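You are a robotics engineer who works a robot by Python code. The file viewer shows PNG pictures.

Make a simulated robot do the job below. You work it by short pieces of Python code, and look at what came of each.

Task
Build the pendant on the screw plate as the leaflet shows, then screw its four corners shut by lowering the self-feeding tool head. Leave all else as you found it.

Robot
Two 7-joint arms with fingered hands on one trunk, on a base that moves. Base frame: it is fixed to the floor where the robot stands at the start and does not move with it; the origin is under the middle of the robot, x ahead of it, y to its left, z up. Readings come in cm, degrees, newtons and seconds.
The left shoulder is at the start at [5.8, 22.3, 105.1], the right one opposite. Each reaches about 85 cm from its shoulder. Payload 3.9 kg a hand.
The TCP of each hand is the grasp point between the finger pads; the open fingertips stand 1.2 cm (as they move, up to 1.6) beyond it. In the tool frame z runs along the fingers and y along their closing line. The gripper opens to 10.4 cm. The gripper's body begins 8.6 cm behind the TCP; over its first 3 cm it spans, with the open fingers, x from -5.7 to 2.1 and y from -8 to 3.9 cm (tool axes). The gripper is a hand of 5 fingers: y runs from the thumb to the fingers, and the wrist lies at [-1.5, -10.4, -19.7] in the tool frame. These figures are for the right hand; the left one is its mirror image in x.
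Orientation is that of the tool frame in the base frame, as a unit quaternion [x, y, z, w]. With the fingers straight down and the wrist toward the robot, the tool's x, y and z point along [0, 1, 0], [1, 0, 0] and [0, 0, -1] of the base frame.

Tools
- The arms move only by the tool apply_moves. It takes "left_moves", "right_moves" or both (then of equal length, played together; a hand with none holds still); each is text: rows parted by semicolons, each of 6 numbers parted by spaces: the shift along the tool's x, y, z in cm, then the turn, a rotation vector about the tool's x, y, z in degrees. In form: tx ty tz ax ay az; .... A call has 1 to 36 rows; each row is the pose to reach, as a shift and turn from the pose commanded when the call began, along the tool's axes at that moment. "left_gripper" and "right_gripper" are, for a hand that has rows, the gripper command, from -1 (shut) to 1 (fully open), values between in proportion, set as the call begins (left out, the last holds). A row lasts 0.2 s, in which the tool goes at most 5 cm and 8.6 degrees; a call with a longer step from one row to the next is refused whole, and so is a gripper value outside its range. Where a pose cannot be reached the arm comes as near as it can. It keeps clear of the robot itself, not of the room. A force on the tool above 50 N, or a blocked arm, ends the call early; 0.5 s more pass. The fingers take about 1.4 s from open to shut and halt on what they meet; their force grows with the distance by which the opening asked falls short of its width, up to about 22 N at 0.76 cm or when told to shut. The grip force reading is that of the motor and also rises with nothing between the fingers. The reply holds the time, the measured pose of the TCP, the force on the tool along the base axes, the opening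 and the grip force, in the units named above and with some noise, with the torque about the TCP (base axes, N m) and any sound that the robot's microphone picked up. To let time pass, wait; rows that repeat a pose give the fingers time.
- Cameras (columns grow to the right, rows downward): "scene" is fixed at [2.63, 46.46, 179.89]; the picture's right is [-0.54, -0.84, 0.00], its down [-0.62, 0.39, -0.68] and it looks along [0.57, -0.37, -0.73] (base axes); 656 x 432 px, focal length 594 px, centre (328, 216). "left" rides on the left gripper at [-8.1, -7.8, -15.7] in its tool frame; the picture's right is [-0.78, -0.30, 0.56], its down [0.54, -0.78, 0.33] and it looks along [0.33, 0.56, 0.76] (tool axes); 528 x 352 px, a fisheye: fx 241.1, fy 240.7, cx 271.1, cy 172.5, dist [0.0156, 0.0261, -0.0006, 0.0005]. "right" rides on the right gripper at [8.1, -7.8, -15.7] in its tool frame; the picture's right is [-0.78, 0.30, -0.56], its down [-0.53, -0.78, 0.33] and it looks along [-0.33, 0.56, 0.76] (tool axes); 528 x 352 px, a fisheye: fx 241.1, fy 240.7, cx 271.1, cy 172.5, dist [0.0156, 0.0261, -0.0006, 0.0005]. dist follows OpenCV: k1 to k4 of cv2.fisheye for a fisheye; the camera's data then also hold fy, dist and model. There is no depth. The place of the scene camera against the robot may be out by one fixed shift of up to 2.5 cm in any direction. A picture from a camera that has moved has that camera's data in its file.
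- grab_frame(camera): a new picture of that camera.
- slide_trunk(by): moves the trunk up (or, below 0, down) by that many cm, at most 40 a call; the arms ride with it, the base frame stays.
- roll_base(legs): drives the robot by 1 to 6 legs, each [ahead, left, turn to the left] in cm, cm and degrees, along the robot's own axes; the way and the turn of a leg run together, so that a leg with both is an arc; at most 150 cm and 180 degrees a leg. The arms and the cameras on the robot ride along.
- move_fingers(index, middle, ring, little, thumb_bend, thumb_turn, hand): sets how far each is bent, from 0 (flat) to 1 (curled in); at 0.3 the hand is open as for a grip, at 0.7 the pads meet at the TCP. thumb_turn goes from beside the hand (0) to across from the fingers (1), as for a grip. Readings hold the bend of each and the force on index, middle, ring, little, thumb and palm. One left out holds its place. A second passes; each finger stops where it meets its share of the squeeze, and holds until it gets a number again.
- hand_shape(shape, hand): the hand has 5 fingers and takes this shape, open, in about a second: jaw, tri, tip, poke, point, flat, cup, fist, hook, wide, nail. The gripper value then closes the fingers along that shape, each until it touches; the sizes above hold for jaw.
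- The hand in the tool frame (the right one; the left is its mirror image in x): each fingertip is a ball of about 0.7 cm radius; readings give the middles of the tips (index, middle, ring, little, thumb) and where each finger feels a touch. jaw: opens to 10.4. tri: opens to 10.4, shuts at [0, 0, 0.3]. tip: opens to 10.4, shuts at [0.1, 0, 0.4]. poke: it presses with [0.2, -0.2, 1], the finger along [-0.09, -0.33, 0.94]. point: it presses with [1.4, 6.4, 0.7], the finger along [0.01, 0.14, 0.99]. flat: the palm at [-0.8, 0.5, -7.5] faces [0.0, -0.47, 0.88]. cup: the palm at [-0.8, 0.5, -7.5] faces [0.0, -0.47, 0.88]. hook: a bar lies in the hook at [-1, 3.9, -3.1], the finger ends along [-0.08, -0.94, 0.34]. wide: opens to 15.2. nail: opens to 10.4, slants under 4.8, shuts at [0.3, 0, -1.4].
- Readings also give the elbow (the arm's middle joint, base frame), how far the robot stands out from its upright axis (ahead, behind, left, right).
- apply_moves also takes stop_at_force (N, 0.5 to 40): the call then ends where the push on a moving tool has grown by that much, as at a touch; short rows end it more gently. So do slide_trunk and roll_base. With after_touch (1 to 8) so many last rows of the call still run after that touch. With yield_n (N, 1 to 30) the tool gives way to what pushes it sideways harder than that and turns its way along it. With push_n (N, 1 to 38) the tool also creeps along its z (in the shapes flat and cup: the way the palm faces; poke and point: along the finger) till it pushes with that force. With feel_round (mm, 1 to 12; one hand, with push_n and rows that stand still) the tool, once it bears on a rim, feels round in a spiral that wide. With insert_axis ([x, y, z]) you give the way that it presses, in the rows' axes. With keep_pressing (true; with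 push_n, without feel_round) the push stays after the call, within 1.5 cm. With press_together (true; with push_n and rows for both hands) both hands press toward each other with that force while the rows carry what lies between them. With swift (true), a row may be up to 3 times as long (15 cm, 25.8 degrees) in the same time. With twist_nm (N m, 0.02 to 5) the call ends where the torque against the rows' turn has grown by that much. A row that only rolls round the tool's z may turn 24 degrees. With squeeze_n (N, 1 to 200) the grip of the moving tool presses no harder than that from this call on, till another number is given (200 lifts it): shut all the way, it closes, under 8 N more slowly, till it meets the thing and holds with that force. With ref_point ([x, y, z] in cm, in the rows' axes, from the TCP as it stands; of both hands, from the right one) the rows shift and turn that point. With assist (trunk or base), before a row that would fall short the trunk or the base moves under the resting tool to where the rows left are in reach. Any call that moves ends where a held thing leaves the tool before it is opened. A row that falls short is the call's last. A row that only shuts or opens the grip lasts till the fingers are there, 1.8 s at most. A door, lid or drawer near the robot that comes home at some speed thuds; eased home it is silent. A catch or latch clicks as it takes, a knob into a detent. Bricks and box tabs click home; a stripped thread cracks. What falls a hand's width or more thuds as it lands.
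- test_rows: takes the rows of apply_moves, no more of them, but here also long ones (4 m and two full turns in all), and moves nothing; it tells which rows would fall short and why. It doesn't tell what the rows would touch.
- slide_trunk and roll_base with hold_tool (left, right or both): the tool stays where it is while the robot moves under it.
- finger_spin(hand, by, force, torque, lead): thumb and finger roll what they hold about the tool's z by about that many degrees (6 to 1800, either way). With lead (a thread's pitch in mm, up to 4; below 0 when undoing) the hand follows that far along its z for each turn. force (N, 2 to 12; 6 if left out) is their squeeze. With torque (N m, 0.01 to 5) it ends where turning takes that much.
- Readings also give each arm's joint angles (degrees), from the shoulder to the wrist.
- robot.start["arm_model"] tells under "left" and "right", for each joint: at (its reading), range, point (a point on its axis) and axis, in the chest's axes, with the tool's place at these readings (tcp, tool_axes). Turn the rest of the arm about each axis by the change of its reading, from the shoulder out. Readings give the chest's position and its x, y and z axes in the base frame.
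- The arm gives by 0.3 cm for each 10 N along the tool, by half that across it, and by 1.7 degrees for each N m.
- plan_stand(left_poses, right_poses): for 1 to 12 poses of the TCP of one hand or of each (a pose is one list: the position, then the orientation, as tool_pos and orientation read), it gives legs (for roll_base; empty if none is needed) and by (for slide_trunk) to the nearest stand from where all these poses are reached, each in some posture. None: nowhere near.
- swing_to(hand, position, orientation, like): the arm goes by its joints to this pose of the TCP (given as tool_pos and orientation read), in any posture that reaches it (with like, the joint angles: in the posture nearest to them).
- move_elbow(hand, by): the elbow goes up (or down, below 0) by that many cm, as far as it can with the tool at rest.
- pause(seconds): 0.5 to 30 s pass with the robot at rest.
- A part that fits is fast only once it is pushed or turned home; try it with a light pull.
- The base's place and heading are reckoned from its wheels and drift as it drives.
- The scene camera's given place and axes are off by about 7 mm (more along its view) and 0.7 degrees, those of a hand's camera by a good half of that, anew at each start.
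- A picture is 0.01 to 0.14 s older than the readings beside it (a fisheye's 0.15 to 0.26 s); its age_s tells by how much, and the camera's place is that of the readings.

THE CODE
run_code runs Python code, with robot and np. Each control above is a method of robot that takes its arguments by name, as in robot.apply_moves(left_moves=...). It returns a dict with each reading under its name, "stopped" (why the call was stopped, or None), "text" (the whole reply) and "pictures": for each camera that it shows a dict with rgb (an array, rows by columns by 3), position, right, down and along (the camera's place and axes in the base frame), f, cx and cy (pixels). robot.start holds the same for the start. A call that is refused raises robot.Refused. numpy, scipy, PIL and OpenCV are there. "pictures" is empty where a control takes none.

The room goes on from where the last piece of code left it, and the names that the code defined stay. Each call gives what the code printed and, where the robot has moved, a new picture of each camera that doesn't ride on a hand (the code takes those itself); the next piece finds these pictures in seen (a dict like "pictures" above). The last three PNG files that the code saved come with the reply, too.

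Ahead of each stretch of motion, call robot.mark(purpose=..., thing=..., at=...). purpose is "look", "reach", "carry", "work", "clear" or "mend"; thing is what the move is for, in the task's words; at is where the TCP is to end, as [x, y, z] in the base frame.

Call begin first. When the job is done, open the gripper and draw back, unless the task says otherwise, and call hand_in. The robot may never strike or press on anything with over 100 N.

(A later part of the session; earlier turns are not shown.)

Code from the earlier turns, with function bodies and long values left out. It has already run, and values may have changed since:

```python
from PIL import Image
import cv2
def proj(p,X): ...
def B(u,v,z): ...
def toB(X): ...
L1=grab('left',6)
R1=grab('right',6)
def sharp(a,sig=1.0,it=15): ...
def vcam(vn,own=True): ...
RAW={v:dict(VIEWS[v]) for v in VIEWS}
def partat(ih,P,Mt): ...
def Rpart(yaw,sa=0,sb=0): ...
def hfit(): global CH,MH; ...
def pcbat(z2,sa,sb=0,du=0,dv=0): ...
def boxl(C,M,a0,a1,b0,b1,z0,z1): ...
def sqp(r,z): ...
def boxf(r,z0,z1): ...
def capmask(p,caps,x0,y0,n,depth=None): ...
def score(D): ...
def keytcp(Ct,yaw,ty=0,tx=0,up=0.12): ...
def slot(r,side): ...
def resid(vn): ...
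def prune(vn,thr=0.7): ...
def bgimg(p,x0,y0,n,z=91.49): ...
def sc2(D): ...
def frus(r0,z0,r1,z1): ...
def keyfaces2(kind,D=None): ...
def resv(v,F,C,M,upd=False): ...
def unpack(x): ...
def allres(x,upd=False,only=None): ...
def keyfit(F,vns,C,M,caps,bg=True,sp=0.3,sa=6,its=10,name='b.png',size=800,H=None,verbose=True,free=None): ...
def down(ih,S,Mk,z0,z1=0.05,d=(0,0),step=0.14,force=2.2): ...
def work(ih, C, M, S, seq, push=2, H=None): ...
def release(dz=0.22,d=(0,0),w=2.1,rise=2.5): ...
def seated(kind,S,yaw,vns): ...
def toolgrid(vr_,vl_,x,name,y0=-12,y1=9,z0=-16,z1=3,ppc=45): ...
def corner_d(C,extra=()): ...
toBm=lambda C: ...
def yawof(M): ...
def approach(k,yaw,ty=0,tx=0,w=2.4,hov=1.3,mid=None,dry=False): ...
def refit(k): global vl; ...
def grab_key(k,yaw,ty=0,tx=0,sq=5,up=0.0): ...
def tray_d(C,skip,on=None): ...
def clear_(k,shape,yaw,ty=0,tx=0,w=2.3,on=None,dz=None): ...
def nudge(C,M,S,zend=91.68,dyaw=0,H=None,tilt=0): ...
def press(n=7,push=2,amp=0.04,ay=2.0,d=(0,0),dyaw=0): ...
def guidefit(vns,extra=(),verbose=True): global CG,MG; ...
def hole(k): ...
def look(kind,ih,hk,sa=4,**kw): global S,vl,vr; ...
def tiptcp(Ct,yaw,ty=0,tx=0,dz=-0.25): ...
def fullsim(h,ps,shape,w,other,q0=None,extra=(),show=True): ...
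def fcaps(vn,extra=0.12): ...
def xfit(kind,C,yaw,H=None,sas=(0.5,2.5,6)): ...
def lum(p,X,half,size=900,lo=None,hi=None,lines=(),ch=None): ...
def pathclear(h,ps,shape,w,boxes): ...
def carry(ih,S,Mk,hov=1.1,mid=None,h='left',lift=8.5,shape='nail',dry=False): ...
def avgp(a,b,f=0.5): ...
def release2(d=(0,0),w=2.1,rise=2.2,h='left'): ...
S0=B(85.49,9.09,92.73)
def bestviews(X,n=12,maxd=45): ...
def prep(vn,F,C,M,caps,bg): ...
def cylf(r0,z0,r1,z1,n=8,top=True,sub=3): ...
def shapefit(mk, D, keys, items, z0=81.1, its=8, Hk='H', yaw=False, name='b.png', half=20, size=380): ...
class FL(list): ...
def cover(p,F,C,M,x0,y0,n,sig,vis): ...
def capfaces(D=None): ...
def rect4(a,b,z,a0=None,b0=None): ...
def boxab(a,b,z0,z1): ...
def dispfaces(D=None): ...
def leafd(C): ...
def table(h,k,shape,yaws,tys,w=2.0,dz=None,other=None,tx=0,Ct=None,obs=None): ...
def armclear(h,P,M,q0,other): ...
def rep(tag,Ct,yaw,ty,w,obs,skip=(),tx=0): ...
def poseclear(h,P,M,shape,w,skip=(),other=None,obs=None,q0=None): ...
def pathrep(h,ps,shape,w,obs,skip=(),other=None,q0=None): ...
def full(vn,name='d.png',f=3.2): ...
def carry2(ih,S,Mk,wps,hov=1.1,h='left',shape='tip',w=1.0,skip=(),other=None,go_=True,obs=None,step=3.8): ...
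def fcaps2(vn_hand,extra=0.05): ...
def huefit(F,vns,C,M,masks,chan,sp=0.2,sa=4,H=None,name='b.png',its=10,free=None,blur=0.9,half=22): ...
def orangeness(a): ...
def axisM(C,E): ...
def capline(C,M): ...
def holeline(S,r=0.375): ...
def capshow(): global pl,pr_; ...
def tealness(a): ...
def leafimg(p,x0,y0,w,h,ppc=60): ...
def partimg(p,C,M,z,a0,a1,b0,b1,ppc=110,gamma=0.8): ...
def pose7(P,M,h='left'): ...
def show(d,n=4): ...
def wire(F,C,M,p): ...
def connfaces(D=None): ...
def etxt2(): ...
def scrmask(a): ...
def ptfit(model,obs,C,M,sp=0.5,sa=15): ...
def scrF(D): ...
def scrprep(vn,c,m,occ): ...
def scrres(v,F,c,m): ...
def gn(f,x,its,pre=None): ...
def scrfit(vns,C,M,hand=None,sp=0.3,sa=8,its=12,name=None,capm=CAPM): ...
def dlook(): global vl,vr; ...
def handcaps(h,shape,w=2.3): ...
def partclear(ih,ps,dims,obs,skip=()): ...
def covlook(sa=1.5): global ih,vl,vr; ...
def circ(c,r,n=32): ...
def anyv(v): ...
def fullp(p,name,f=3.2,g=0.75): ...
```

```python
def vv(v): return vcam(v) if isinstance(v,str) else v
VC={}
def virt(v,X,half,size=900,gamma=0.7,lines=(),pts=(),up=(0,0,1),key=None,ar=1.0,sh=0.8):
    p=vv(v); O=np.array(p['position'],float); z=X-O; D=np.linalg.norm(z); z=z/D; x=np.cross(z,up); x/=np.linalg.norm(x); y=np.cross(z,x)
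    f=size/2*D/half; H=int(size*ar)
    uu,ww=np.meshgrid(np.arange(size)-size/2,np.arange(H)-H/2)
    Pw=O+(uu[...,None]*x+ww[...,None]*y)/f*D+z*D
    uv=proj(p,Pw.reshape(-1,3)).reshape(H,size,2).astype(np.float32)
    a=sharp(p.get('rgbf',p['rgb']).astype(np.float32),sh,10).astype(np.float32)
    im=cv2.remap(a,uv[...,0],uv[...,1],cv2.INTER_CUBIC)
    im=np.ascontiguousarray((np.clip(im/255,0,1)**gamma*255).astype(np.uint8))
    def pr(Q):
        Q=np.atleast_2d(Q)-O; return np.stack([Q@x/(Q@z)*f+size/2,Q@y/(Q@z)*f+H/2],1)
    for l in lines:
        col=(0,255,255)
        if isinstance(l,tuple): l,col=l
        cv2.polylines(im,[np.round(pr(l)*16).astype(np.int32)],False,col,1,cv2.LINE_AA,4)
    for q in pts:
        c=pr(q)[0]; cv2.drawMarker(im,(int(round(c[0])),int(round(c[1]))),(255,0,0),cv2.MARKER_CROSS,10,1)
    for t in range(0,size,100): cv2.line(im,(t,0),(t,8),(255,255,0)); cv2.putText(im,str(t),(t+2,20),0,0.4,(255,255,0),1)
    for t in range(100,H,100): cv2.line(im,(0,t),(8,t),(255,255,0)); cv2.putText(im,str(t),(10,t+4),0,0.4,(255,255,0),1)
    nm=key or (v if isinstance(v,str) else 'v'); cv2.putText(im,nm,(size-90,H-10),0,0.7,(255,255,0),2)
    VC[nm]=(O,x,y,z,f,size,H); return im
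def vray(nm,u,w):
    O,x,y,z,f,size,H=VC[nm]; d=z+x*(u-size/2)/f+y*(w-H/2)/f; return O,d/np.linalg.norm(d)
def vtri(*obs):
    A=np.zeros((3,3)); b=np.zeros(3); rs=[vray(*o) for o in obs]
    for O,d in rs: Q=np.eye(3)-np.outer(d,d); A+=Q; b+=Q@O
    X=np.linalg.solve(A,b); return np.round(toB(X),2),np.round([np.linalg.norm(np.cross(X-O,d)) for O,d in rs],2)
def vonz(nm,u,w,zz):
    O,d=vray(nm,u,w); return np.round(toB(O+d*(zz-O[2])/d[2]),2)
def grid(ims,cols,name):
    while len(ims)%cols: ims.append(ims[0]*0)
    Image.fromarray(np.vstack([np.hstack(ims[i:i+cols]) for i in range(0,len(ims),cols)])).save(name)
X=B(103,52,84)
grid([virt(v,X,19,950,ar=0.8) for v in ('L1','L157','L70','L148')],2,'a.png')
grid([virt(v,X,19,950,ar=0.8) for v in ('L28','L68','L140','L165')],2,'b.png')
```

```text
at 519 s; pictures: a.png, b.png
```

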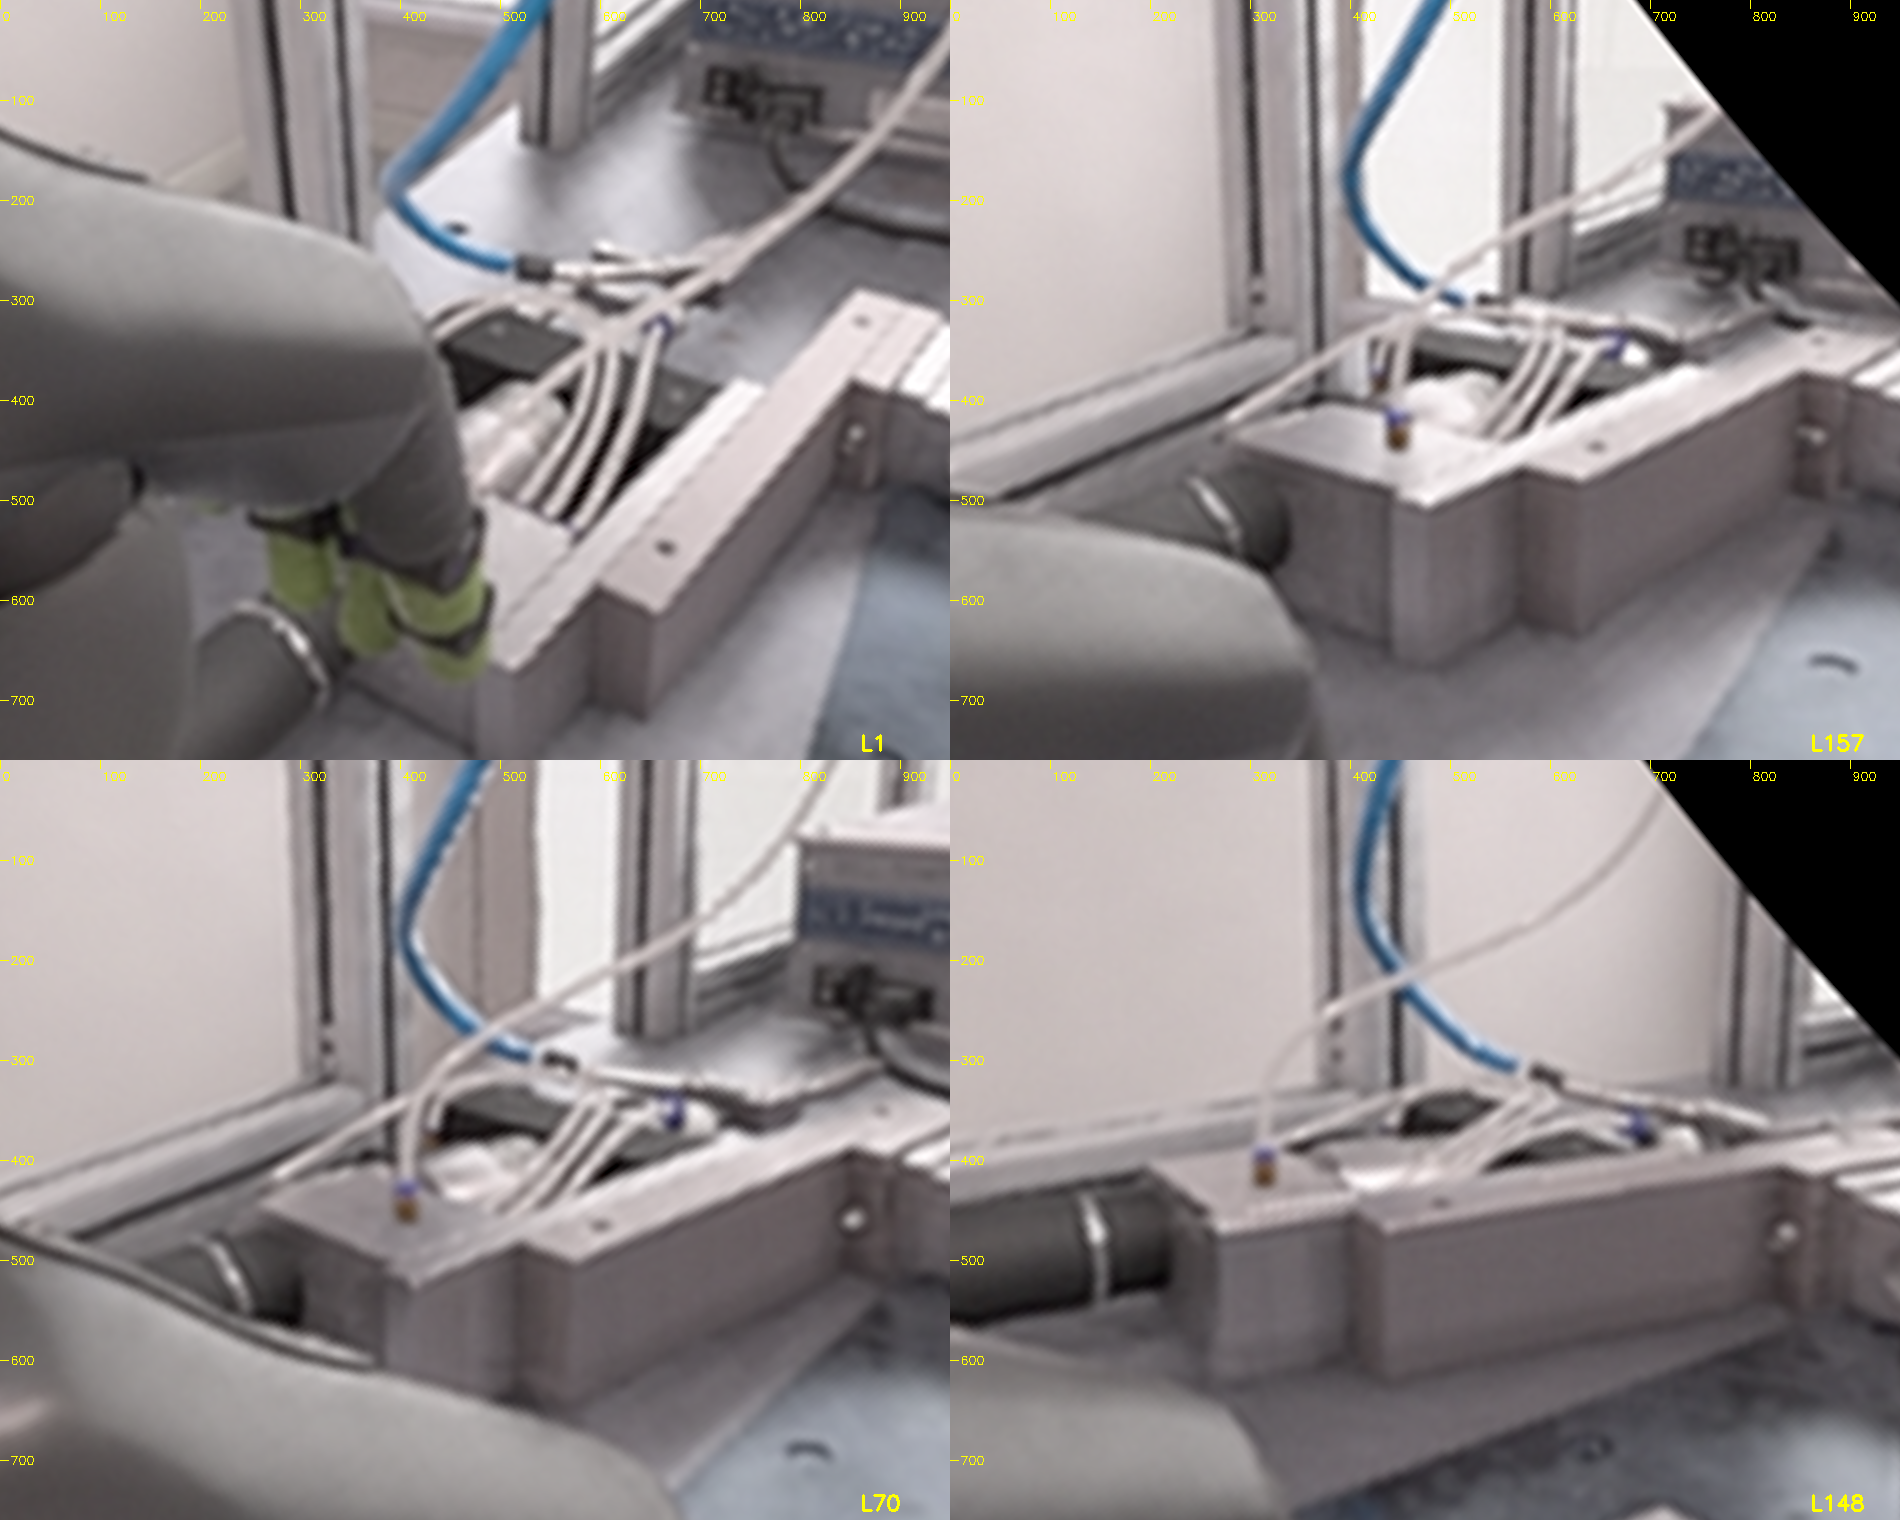

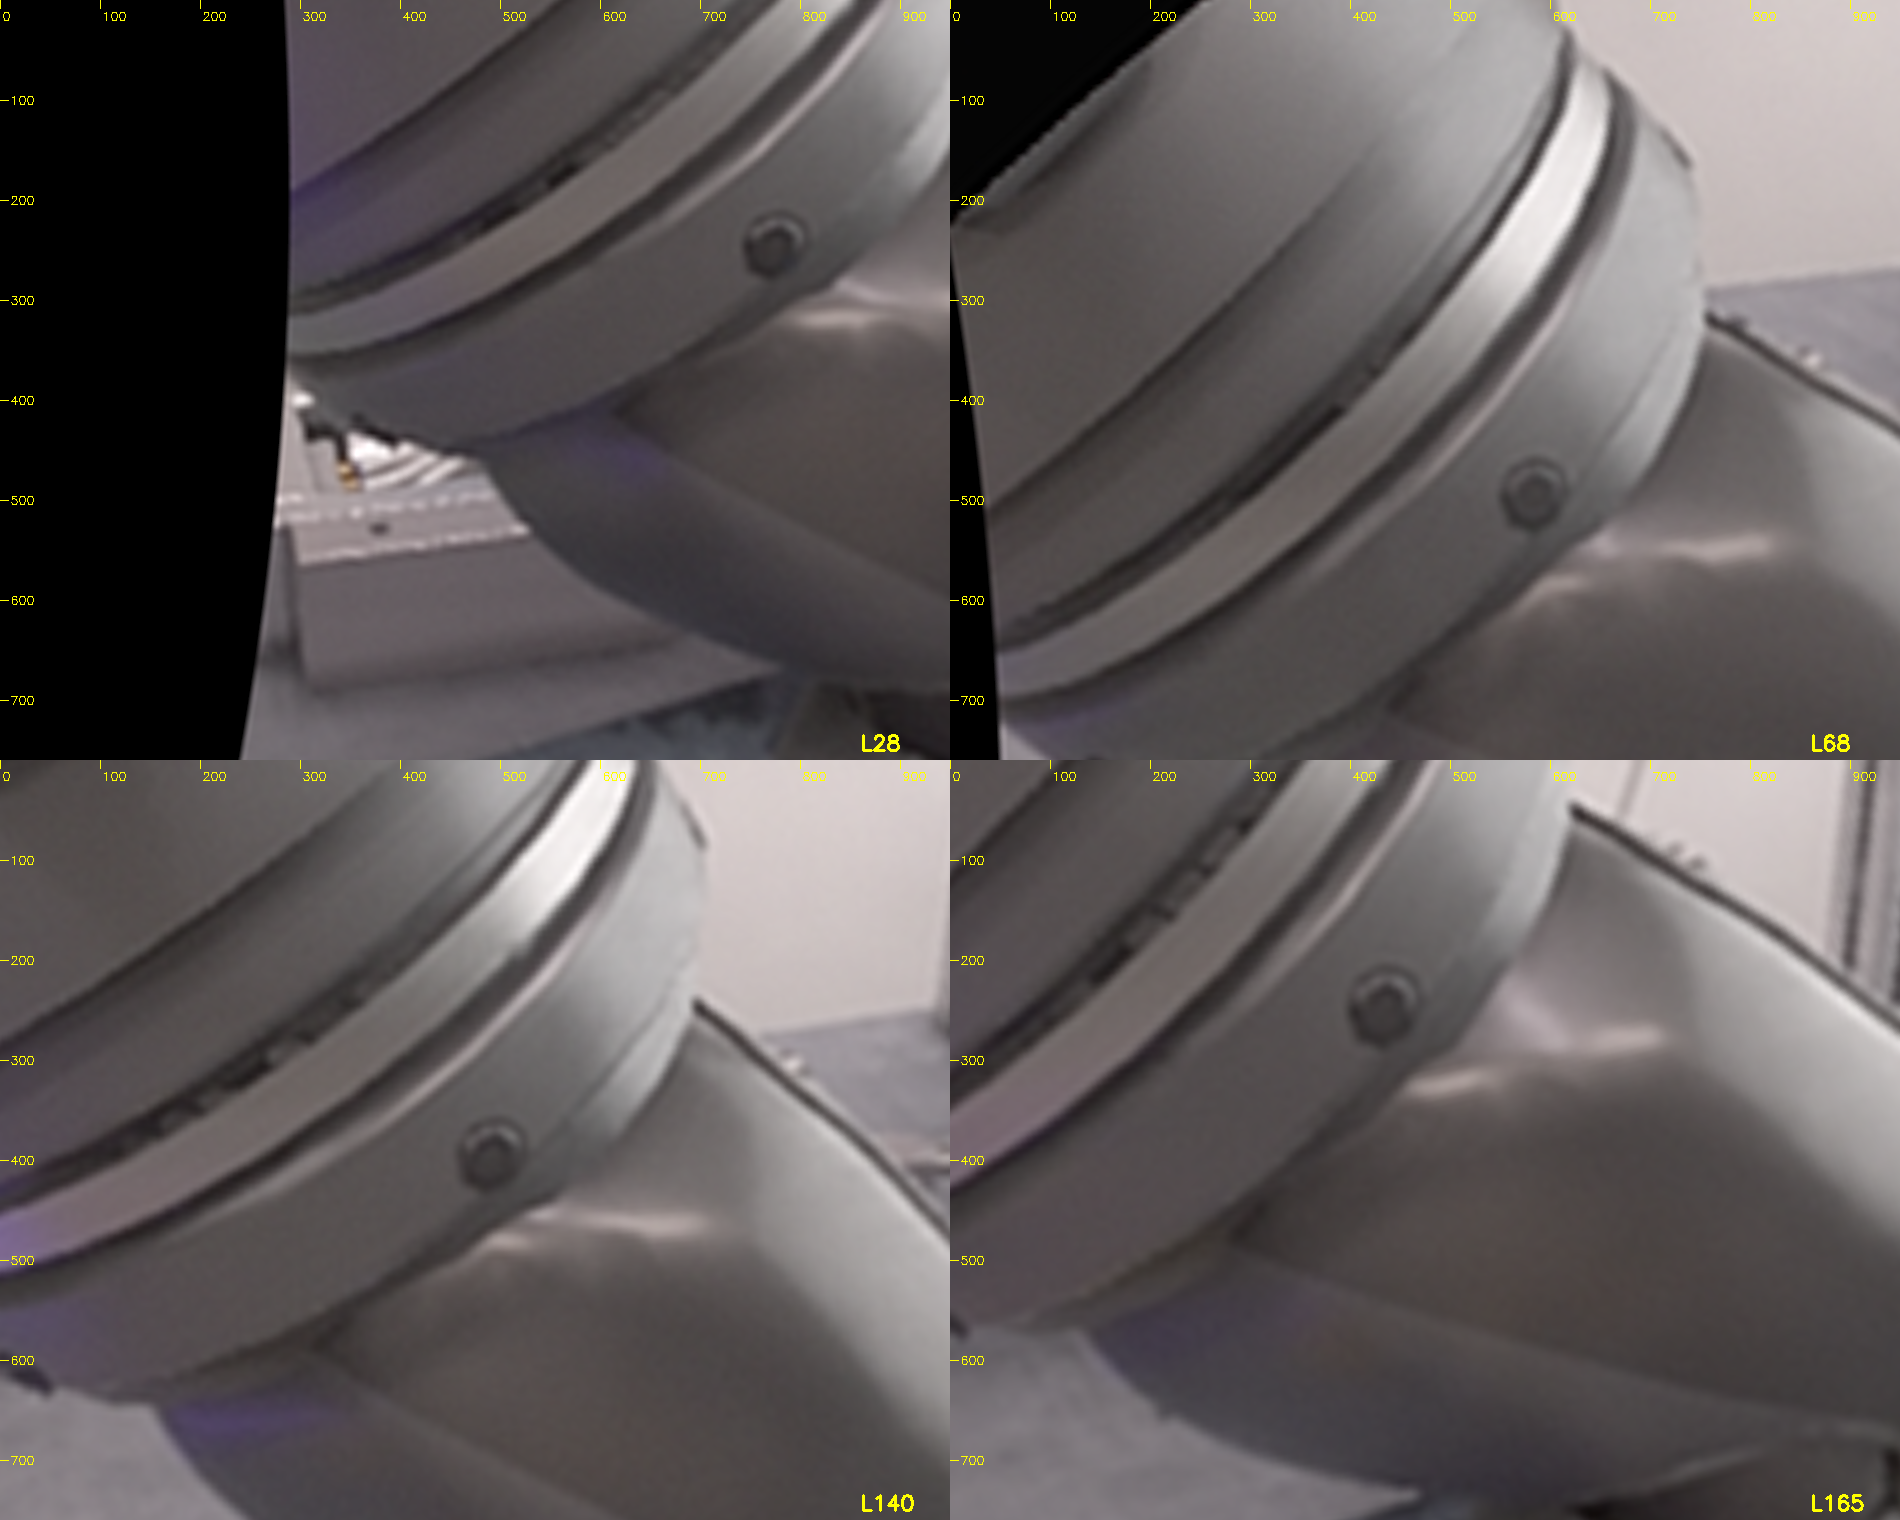

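```python
print('hole near',vtri(('L1',665,547),('L157',646,446),('L70',600,465),('L148',490,443)))
print('hole far',vtri(('L1',862,320),('L157',868,341),('L70',880,351)))
print('slide near top right',vtri(('L1',513,668),('L157',478,505),('L70',415,527),('L148',272,472)))
print('bar near top right',vtri(('L1',660,612),('L157',630,484),('L70',578,503),('L148',435,467)))
print('bar near bot right',vtri(('L1',645,716),('L157',626,630),('L148',432,618)))
print('bar far top left',vtri(('L1',858,290),('L157',862,322),('L70',872,334)))
print('block near top left',vtri(('L157',268,440),('L70',255,447),('L148',195,406)))
print('fitting',vtri(('L157',447,436),('L70',405,448),('L148',314,414)))
print('blue fitting',vtri(('L1',658,325),('L157',664,346),('L70',673,352),('L148',686,368)))
print('hose end',vtri(('L1',515,267),('L157',520,299),('L70',535,298),('L148',570,309)))
print('hose coupling',vtri(('L1',535,267),('L157',538,300),('L70',558,300),('L148',597,316)))
print('nose?',vtri(('L1',738,240),('L157',800,292),('L70',850,305)))
X=B(74,52,84)
grid([virt(v,X,19,950,ar=0.7) for v in ('L55','L60','L1','L148','L79','L0')],2,'a.png')
X=B(112,48,84)
grid([virt(v,X,14,950,ar=0.7) for v in ('L1','L157','L70','R1','R164','L0')],2,'b.png')
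```

```text
hole near (array([95.42, 41.66, 85.24]), array([0.02, 0.02, 0.01, 0.02]))
hole far (array([112.09,  38.77,  85.3 ]), array([0.04, 0.07, 0.07]))
slide near top right (array([88.96, 44.  , 84.98]), array([0.02, 0.1 , 0.13, 0.01]))
bar near top right (array([92.77, 40.96, 85.07]), array([0.02, 0.11, 0.12, 0.08]))
bar near bot right (array([92.74, 41.04, 80.35]), array([0.1 , 0.04, 0.1 ]))
bar far top left (array([113.33,  39.4 ,  85.76]), array([0.25, 0.11, 0.29]))
block near top left (array([91.05, 52.75, 84.8 ]), array([0.19, 0.22, 0.04]))
fitting (array([92.33, 47.  , 85.57]), array([0.04, 0.03, 0.03]))
blue fitting (array([109.27,  46.47,  84.63]), array([0.03, 0.07, 0.03, 0.02]))
hose end (array([108.94,  53.03,  85.98]), array([0.06, 0.08, 0.08, 0.04]))
hose coupling (array([110.01,  52.56,  85.68]), array([0.13, 0.22, 0.02, 0.12]))
nose? (array([120.41,  44.43,  84.5 ]), array([1.7 , 0.83, 1.02]))
at 519 s; pictures: a.png, b.png
```

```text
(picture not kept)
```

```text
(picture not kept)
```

```python
X=B(74,52,84)
for v in ('L55','L60','L1','L148','L79','L0'): virt(v,X,19,950,ar=0.7)
k=950/938
def K(n,x,y,col,row): return (n,x*k-950*col,y*k-665*row)
print('switch',vtri(K('L55',574,302,0,0),K('L60',1512,298,1,0),K('L148',1497,944,1,1),K('L79',568,1607,0,2)))
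print('cord exit',vtri(K('L55',345,278,0,0),K('L60',1280,300,1,0),K('L1',280,993,0,1),K('L79',314,1637,0,2)))
print('ring axis',vtri(K('L55',832,441,0,0),K('L1',768,915,0,1),K('L148',1744,1004,1,1),K('L79',825,1690,0,2)))
X=B(120,45,83)
grid([virt(v,X,11,950,ar=0.6) for v in ('L1','L157','L70','R220','R164','L0')],2,'b.png')
print([(round(d),v) for d,v,p,px in bestviews(B(126,44,83),300,90) if v[0]=='R'])
```

```text
switch (array([77.92, 53.47, 85.2 ]), array([0.05, 0.04, 0.07, 0.05]))
cord exit (array([66.66, 55.18, 82.78]), array([0.01, 0.06, 0.09, 0.04]))
ring axis (array([88.09, 51.45, 82.85]), array([0.09, 0.11, 0.11, 0.06]))
[(71, 'R17'), (72, 'R46'), (72, 'R37'), (72, 'R43'), (72, 'R41'), (72, 'R114'), (72, 'R27'), (72, 'R29'), (72, 'R54'), (72, 'R45'), (72, 'R118'), (72, 'R119'), (72, 'R116'), (72, 'R50'), (72, 'R78'), (72, 'R52'), (72, 'R139'), (72, 'R65'), (72, 'R23'), (72, 'R11'), (72, 'R176'), (72, 'R174'), (72, 'R216'), (72, 'R124'), (72, 'R33'), (72, 'R172'), (72, 'R35'), (72, 'R177'), (72, 'R63'), (72, 'R122'), (72, 'R126'), (72, 'R67'), (72, 'R25'), (72, 'R128'), (72, 'R218'), (72, 'R129'), (72, 'R69'), (72, 'R13'), (72, 'R143'), (72, 'R135'), (72, 'R154'), (72, 'R133'), (72, 'R163'), (72, 'R93'), (72, 'R74'), (72, 'R76'), (72, 'R15'), (72, 'R86'), (72, 'R159'), (72, 'R214'), (72, 'R137'), (72, 'R90'), (72, 'R88'), (72, 'R164'), (72, 'R146'), (72, 'R72'), (72, 'R150'), (72, 'R106'), (72, 'R212'), (72, 'R185'), (72, 'R111'), (72, 'R161'), (72, 'R141'), (72, 'R188'), (72, 'R102'), (72, 'R108'), (72, 'R92'), (72, 'R183'), (72, 'R187'), (72, 'R110'), (72, 'R145'), (72, 'R84'), (72, 'R208'), (72, 'R155'), (72, 'R103'), (72, 'R152'), (72, 'R98'), (72, 'R100'), (72, 'R196'), (72, 'R198'), (72, 'R82'), (72, 'R220'), (72, 'R167'), (72, 'R204'), (72, 'R200'), (72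, 'R206'), (72, 'R202')]
at 519 s; pictures: b.png
```

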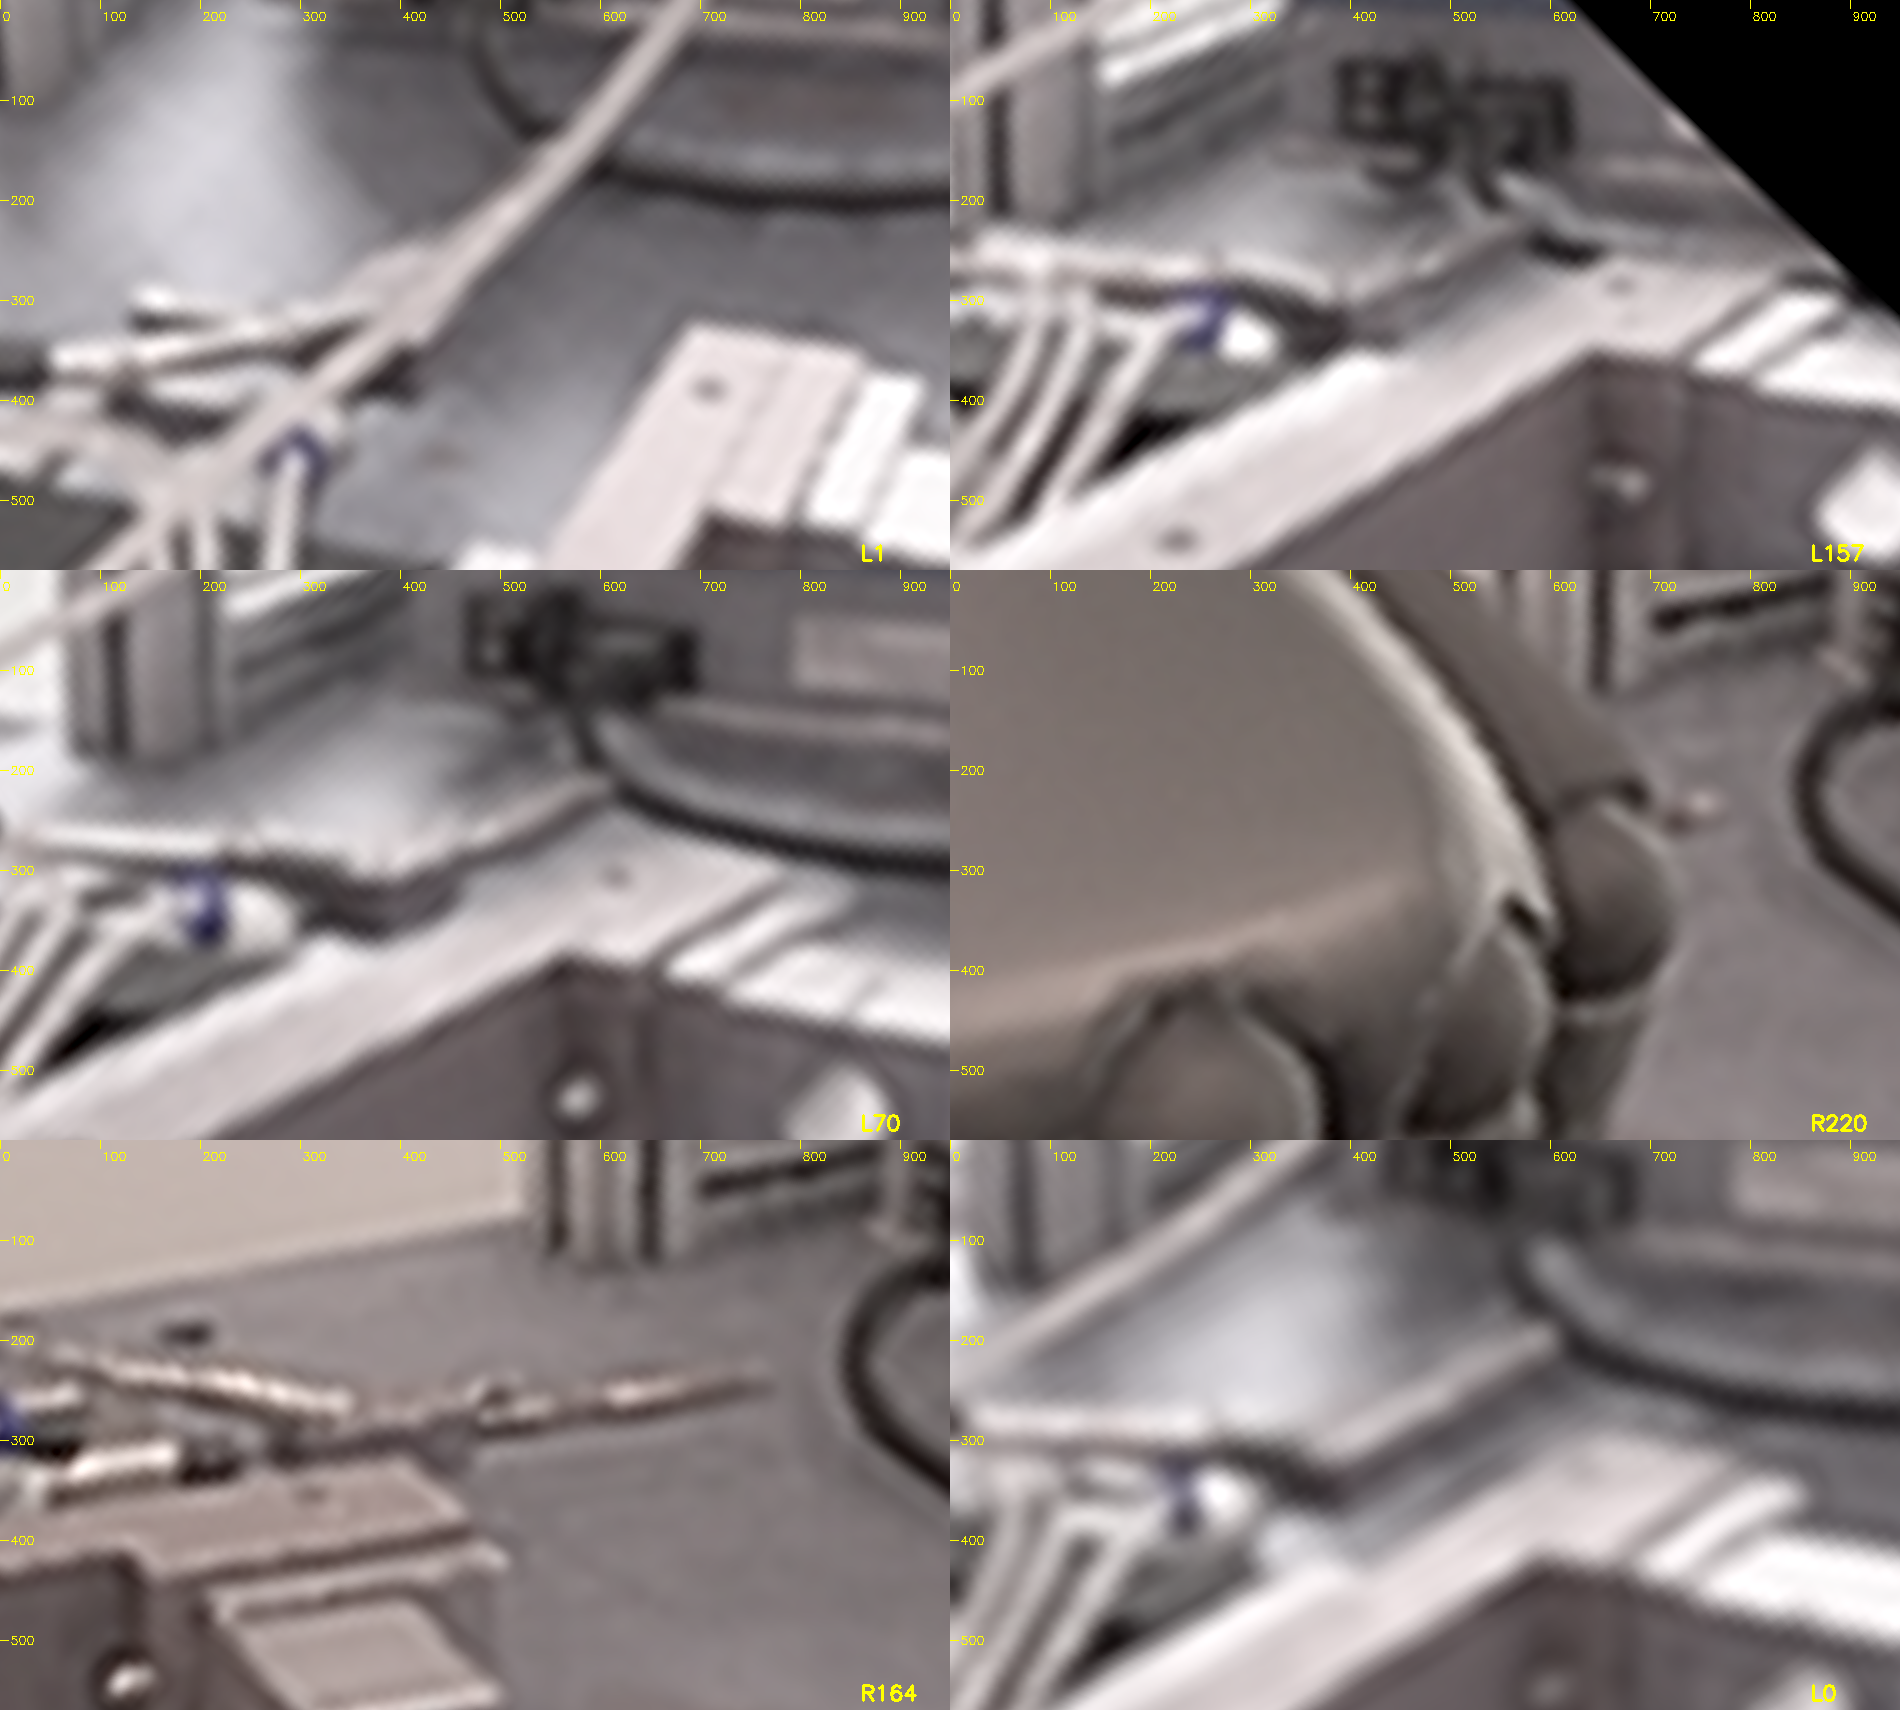

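```python
print('tip',vtri(('L157',580,222),('L70',606,217),('R164',770,238),('L0',605,192),('R220',768,230)))
A0=B(66.66,55.18,82.78); A1=B(88.09,51.45,82.85)
tip=B(*vtri(('L157',580,222),('L70',606,217),('R164',770,238),('L0',605,192))[0])
ax=(A1-A0)/np.linalg.norm(A1-A0); print(toB(ax),np.degrees(np.arctan2(toB(ax)[1],toB(ax)[0])))
t=(tip-A0)@ax; print(t,toB(tip-A0-t*ax))
print(robot.start['text'][:3000])
```

```text
tip (array([128.31,  44.6 ,  82.74]), array([0.05, 0.16, 0.09, 0.1 , 0.11]))
[ 0.99 -0.17  0.  ] -9.873704984754514
62.58818570045468 [ 0.03  0.16 -0.28]
time: 0.0
left_tool_pos: [48.49, 35.49, 94.5]
left_orientation: [0.707, 0.707, -0.001, 0.0]
left_contact_force: [0.2, -0.2, 0.2]
left_ft_torque: [0.01, -0.01, -0.03]
left_grip_width: 10.36
left_grasp_force: 0.2
left_shape: jaw
left_bend: [0.3, 0.3, 0.3, 0.3, 0.3, 0.97]
left_finger forces: [0.0, 0.0, 0.0, 0.0, 0.0, 0.0]
left_fingertips: [[-0.56, 5.83, 0.27], [1.02, 5.87, 0.4], [2.75, 6.01, 0.0], [4.28, 5.65, -1.91], [0.04, -5.92, 0.22]]
left_joint angles: [52.7, 48.6, -3.2, 116.7, 53.3, -110.6, 23.3]
left_elbow: [22.21, 46.77, 90.67]
right_tool_pos: [55.48, -7.98, 102.16]
right_orientation: [0.707, 0.707, -0.001, -0.001]
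right_contact_force: [1.0, 0.1, -1.3]
right_ft_torque: [0.01, 0.01, 0.01]
right_grip_width: 10.35
right_grasp_force: 0.2
right_shape: jaw
right_bend: [0.3, 0.3, 0.3, 0.3, 0.3, 0.97]
right_finger forces: [0.0, 0.0, 0.0, 0.0, 0.0, 0.0]
right_fingertips: [[0.48, 5.82, 0.34], [-1.17, 5.89, 0.42], [-2.78, 5.98, -0.01], [-4.23, 5.64, -1.85], [0.01, -5.92, 0.22]]
right_joint angles: [104.3, 26.2, -64.8, 98.0, -117.7, 102.2, -117.6]
right_elbow: [35.61, -35.12, 108.54]
trunk travel left (down, up): [-17.5, 21.6]
robot x, y, heading: [-0.18, 0.23, 0.3]
stands out: [63.1, 42.3, 54.7, 42.4]
chest position: [2.17, 0.13, 105.73]
chest axes: [[0.9857, -0.0002, -0.1686], [0.0, 1.0, -0.0011], [0.1686, 0.0011, 0.9857]]
at 519 s; pictures: none, as the robot has not moved
```

```python
TA=B(66.66,55.18,82.78); TS=(B(128.31,44.6,82.76)-TA); TL=np.linalg.norm(TS); TS/=TL; TT=np.cross([0,0,1],TS); TT/=np.linalg.norm(TT); THh=np.cross(TS,TT); TM=np.stack([TS,TT,THh],1)
def T_(s,t,h): return TA+TM@np.array([s,t,h],float)
def toT(X): return np.round((np.asarray(X)-TA)@TM,2)
def blue(p):
    a=p.get('rgbf',p['rgb']).astype(np.float32); m=((a[...,2]-a[...,0])>45)&(a[...,1]>a[...,0]+15); return cv2.distanceTransform((~m).astype(np.uint8),cv2.DIST_L2,3)
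uu,vv_,zz=np.meshgrid(np.arange(85,125,0.5),np.arange(35,66,0.5),np.arange(84,125,0.5),indexing='ij'); Gd=np.stack([uu,vv_,zz],-1).reshape(-1,3); Gw=Gd@np.array([B(1,0,0),B(0,1,0),B(0,0,1)])
tot=np.zeros(len(Gd)); cnt=np.zeros(len(Gd))
for v in ('L1','L157','L70','L148','L0','L104'):
    p=vcam(v); uv=proj(p,Gw); ok=(uv[:,0]>1)&(uv[:,0]<526)&(uv[:,1]>1)&(uv[:,1]<350)&(np.hypot(uv[:,0]-271,uv[:,1]-172)<265); D=blue(p)
    tot[ok]+=np.minimum(D[np.round(uv[ok,1]).astype(int),np.round(uv[ok,0]).astype(int)],6); cnt[ok]+=1
g=(cnt>=3)&(tot/np.maximum(cnt,1)<0.25)
for z in np.arange(85,115,1.5):
    m=g&(abs(Gd[:,2]-z)<0.3)
    if m.any(): print(z,m.sum(),np.round(Gd[m].mean(0),1),np.round(Gd[m].std(0),1),toT(B(*Gd[m].mean(0))))
X=B(98,55,92)
wl=[np.array([B(62,v,z),B(125,v,z)]) for v,z in ((62,80.35),(62,84.35))]
grid([virt(v,X,26,950,ar=0.8,lines=wl) for v in ('L1','L157','L70','L148')],2,'a.png')
```

```text
88.0 8 [107.2  56.2  88. ] [1.1 1.2 0. ] [39.77  7.85  5.23]
97.0 2 [99.8 50.8 97. ] [0.2 0.2 0. ] [33.36  1.23 14.23]
98.5 4 [99.5 49.8 98.5] [0.4 0.2 0. ] [33.28  0.2  15.73]
100.0 6 [ 99.5  48.8 100. ] [0.6 0.5 0. ] [33.45 -0.78 17.23]
101.5 8 [ 99.5  47.9 101.5] [0.6 0.5 0. ] [33.6  -1.65 18.73]
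103.0 6 [ 99.5  46.9 103. ] [0.4 0.3 0. ] [33.76 -2.59 20.23]
104.5 7 [ 99.6  46.2 104.5] [0.5 0.5 0. ] [34.02 -3.26 21.73]
106.0 7 [ 99.9  45.6 106. ] [0.6 0.4 0. ] [34.41 -3.84 23.23]
107.5 8 [100.2  44.8 107.5] [0.7 0.4 0. ] [34.8  -4.61 24.73]
109.0 5 [100.3  44.1 109. ] [0.5 0.4 0. ] [35.02 -5.23 26.23]
at 519 s; pictures: a.png
```

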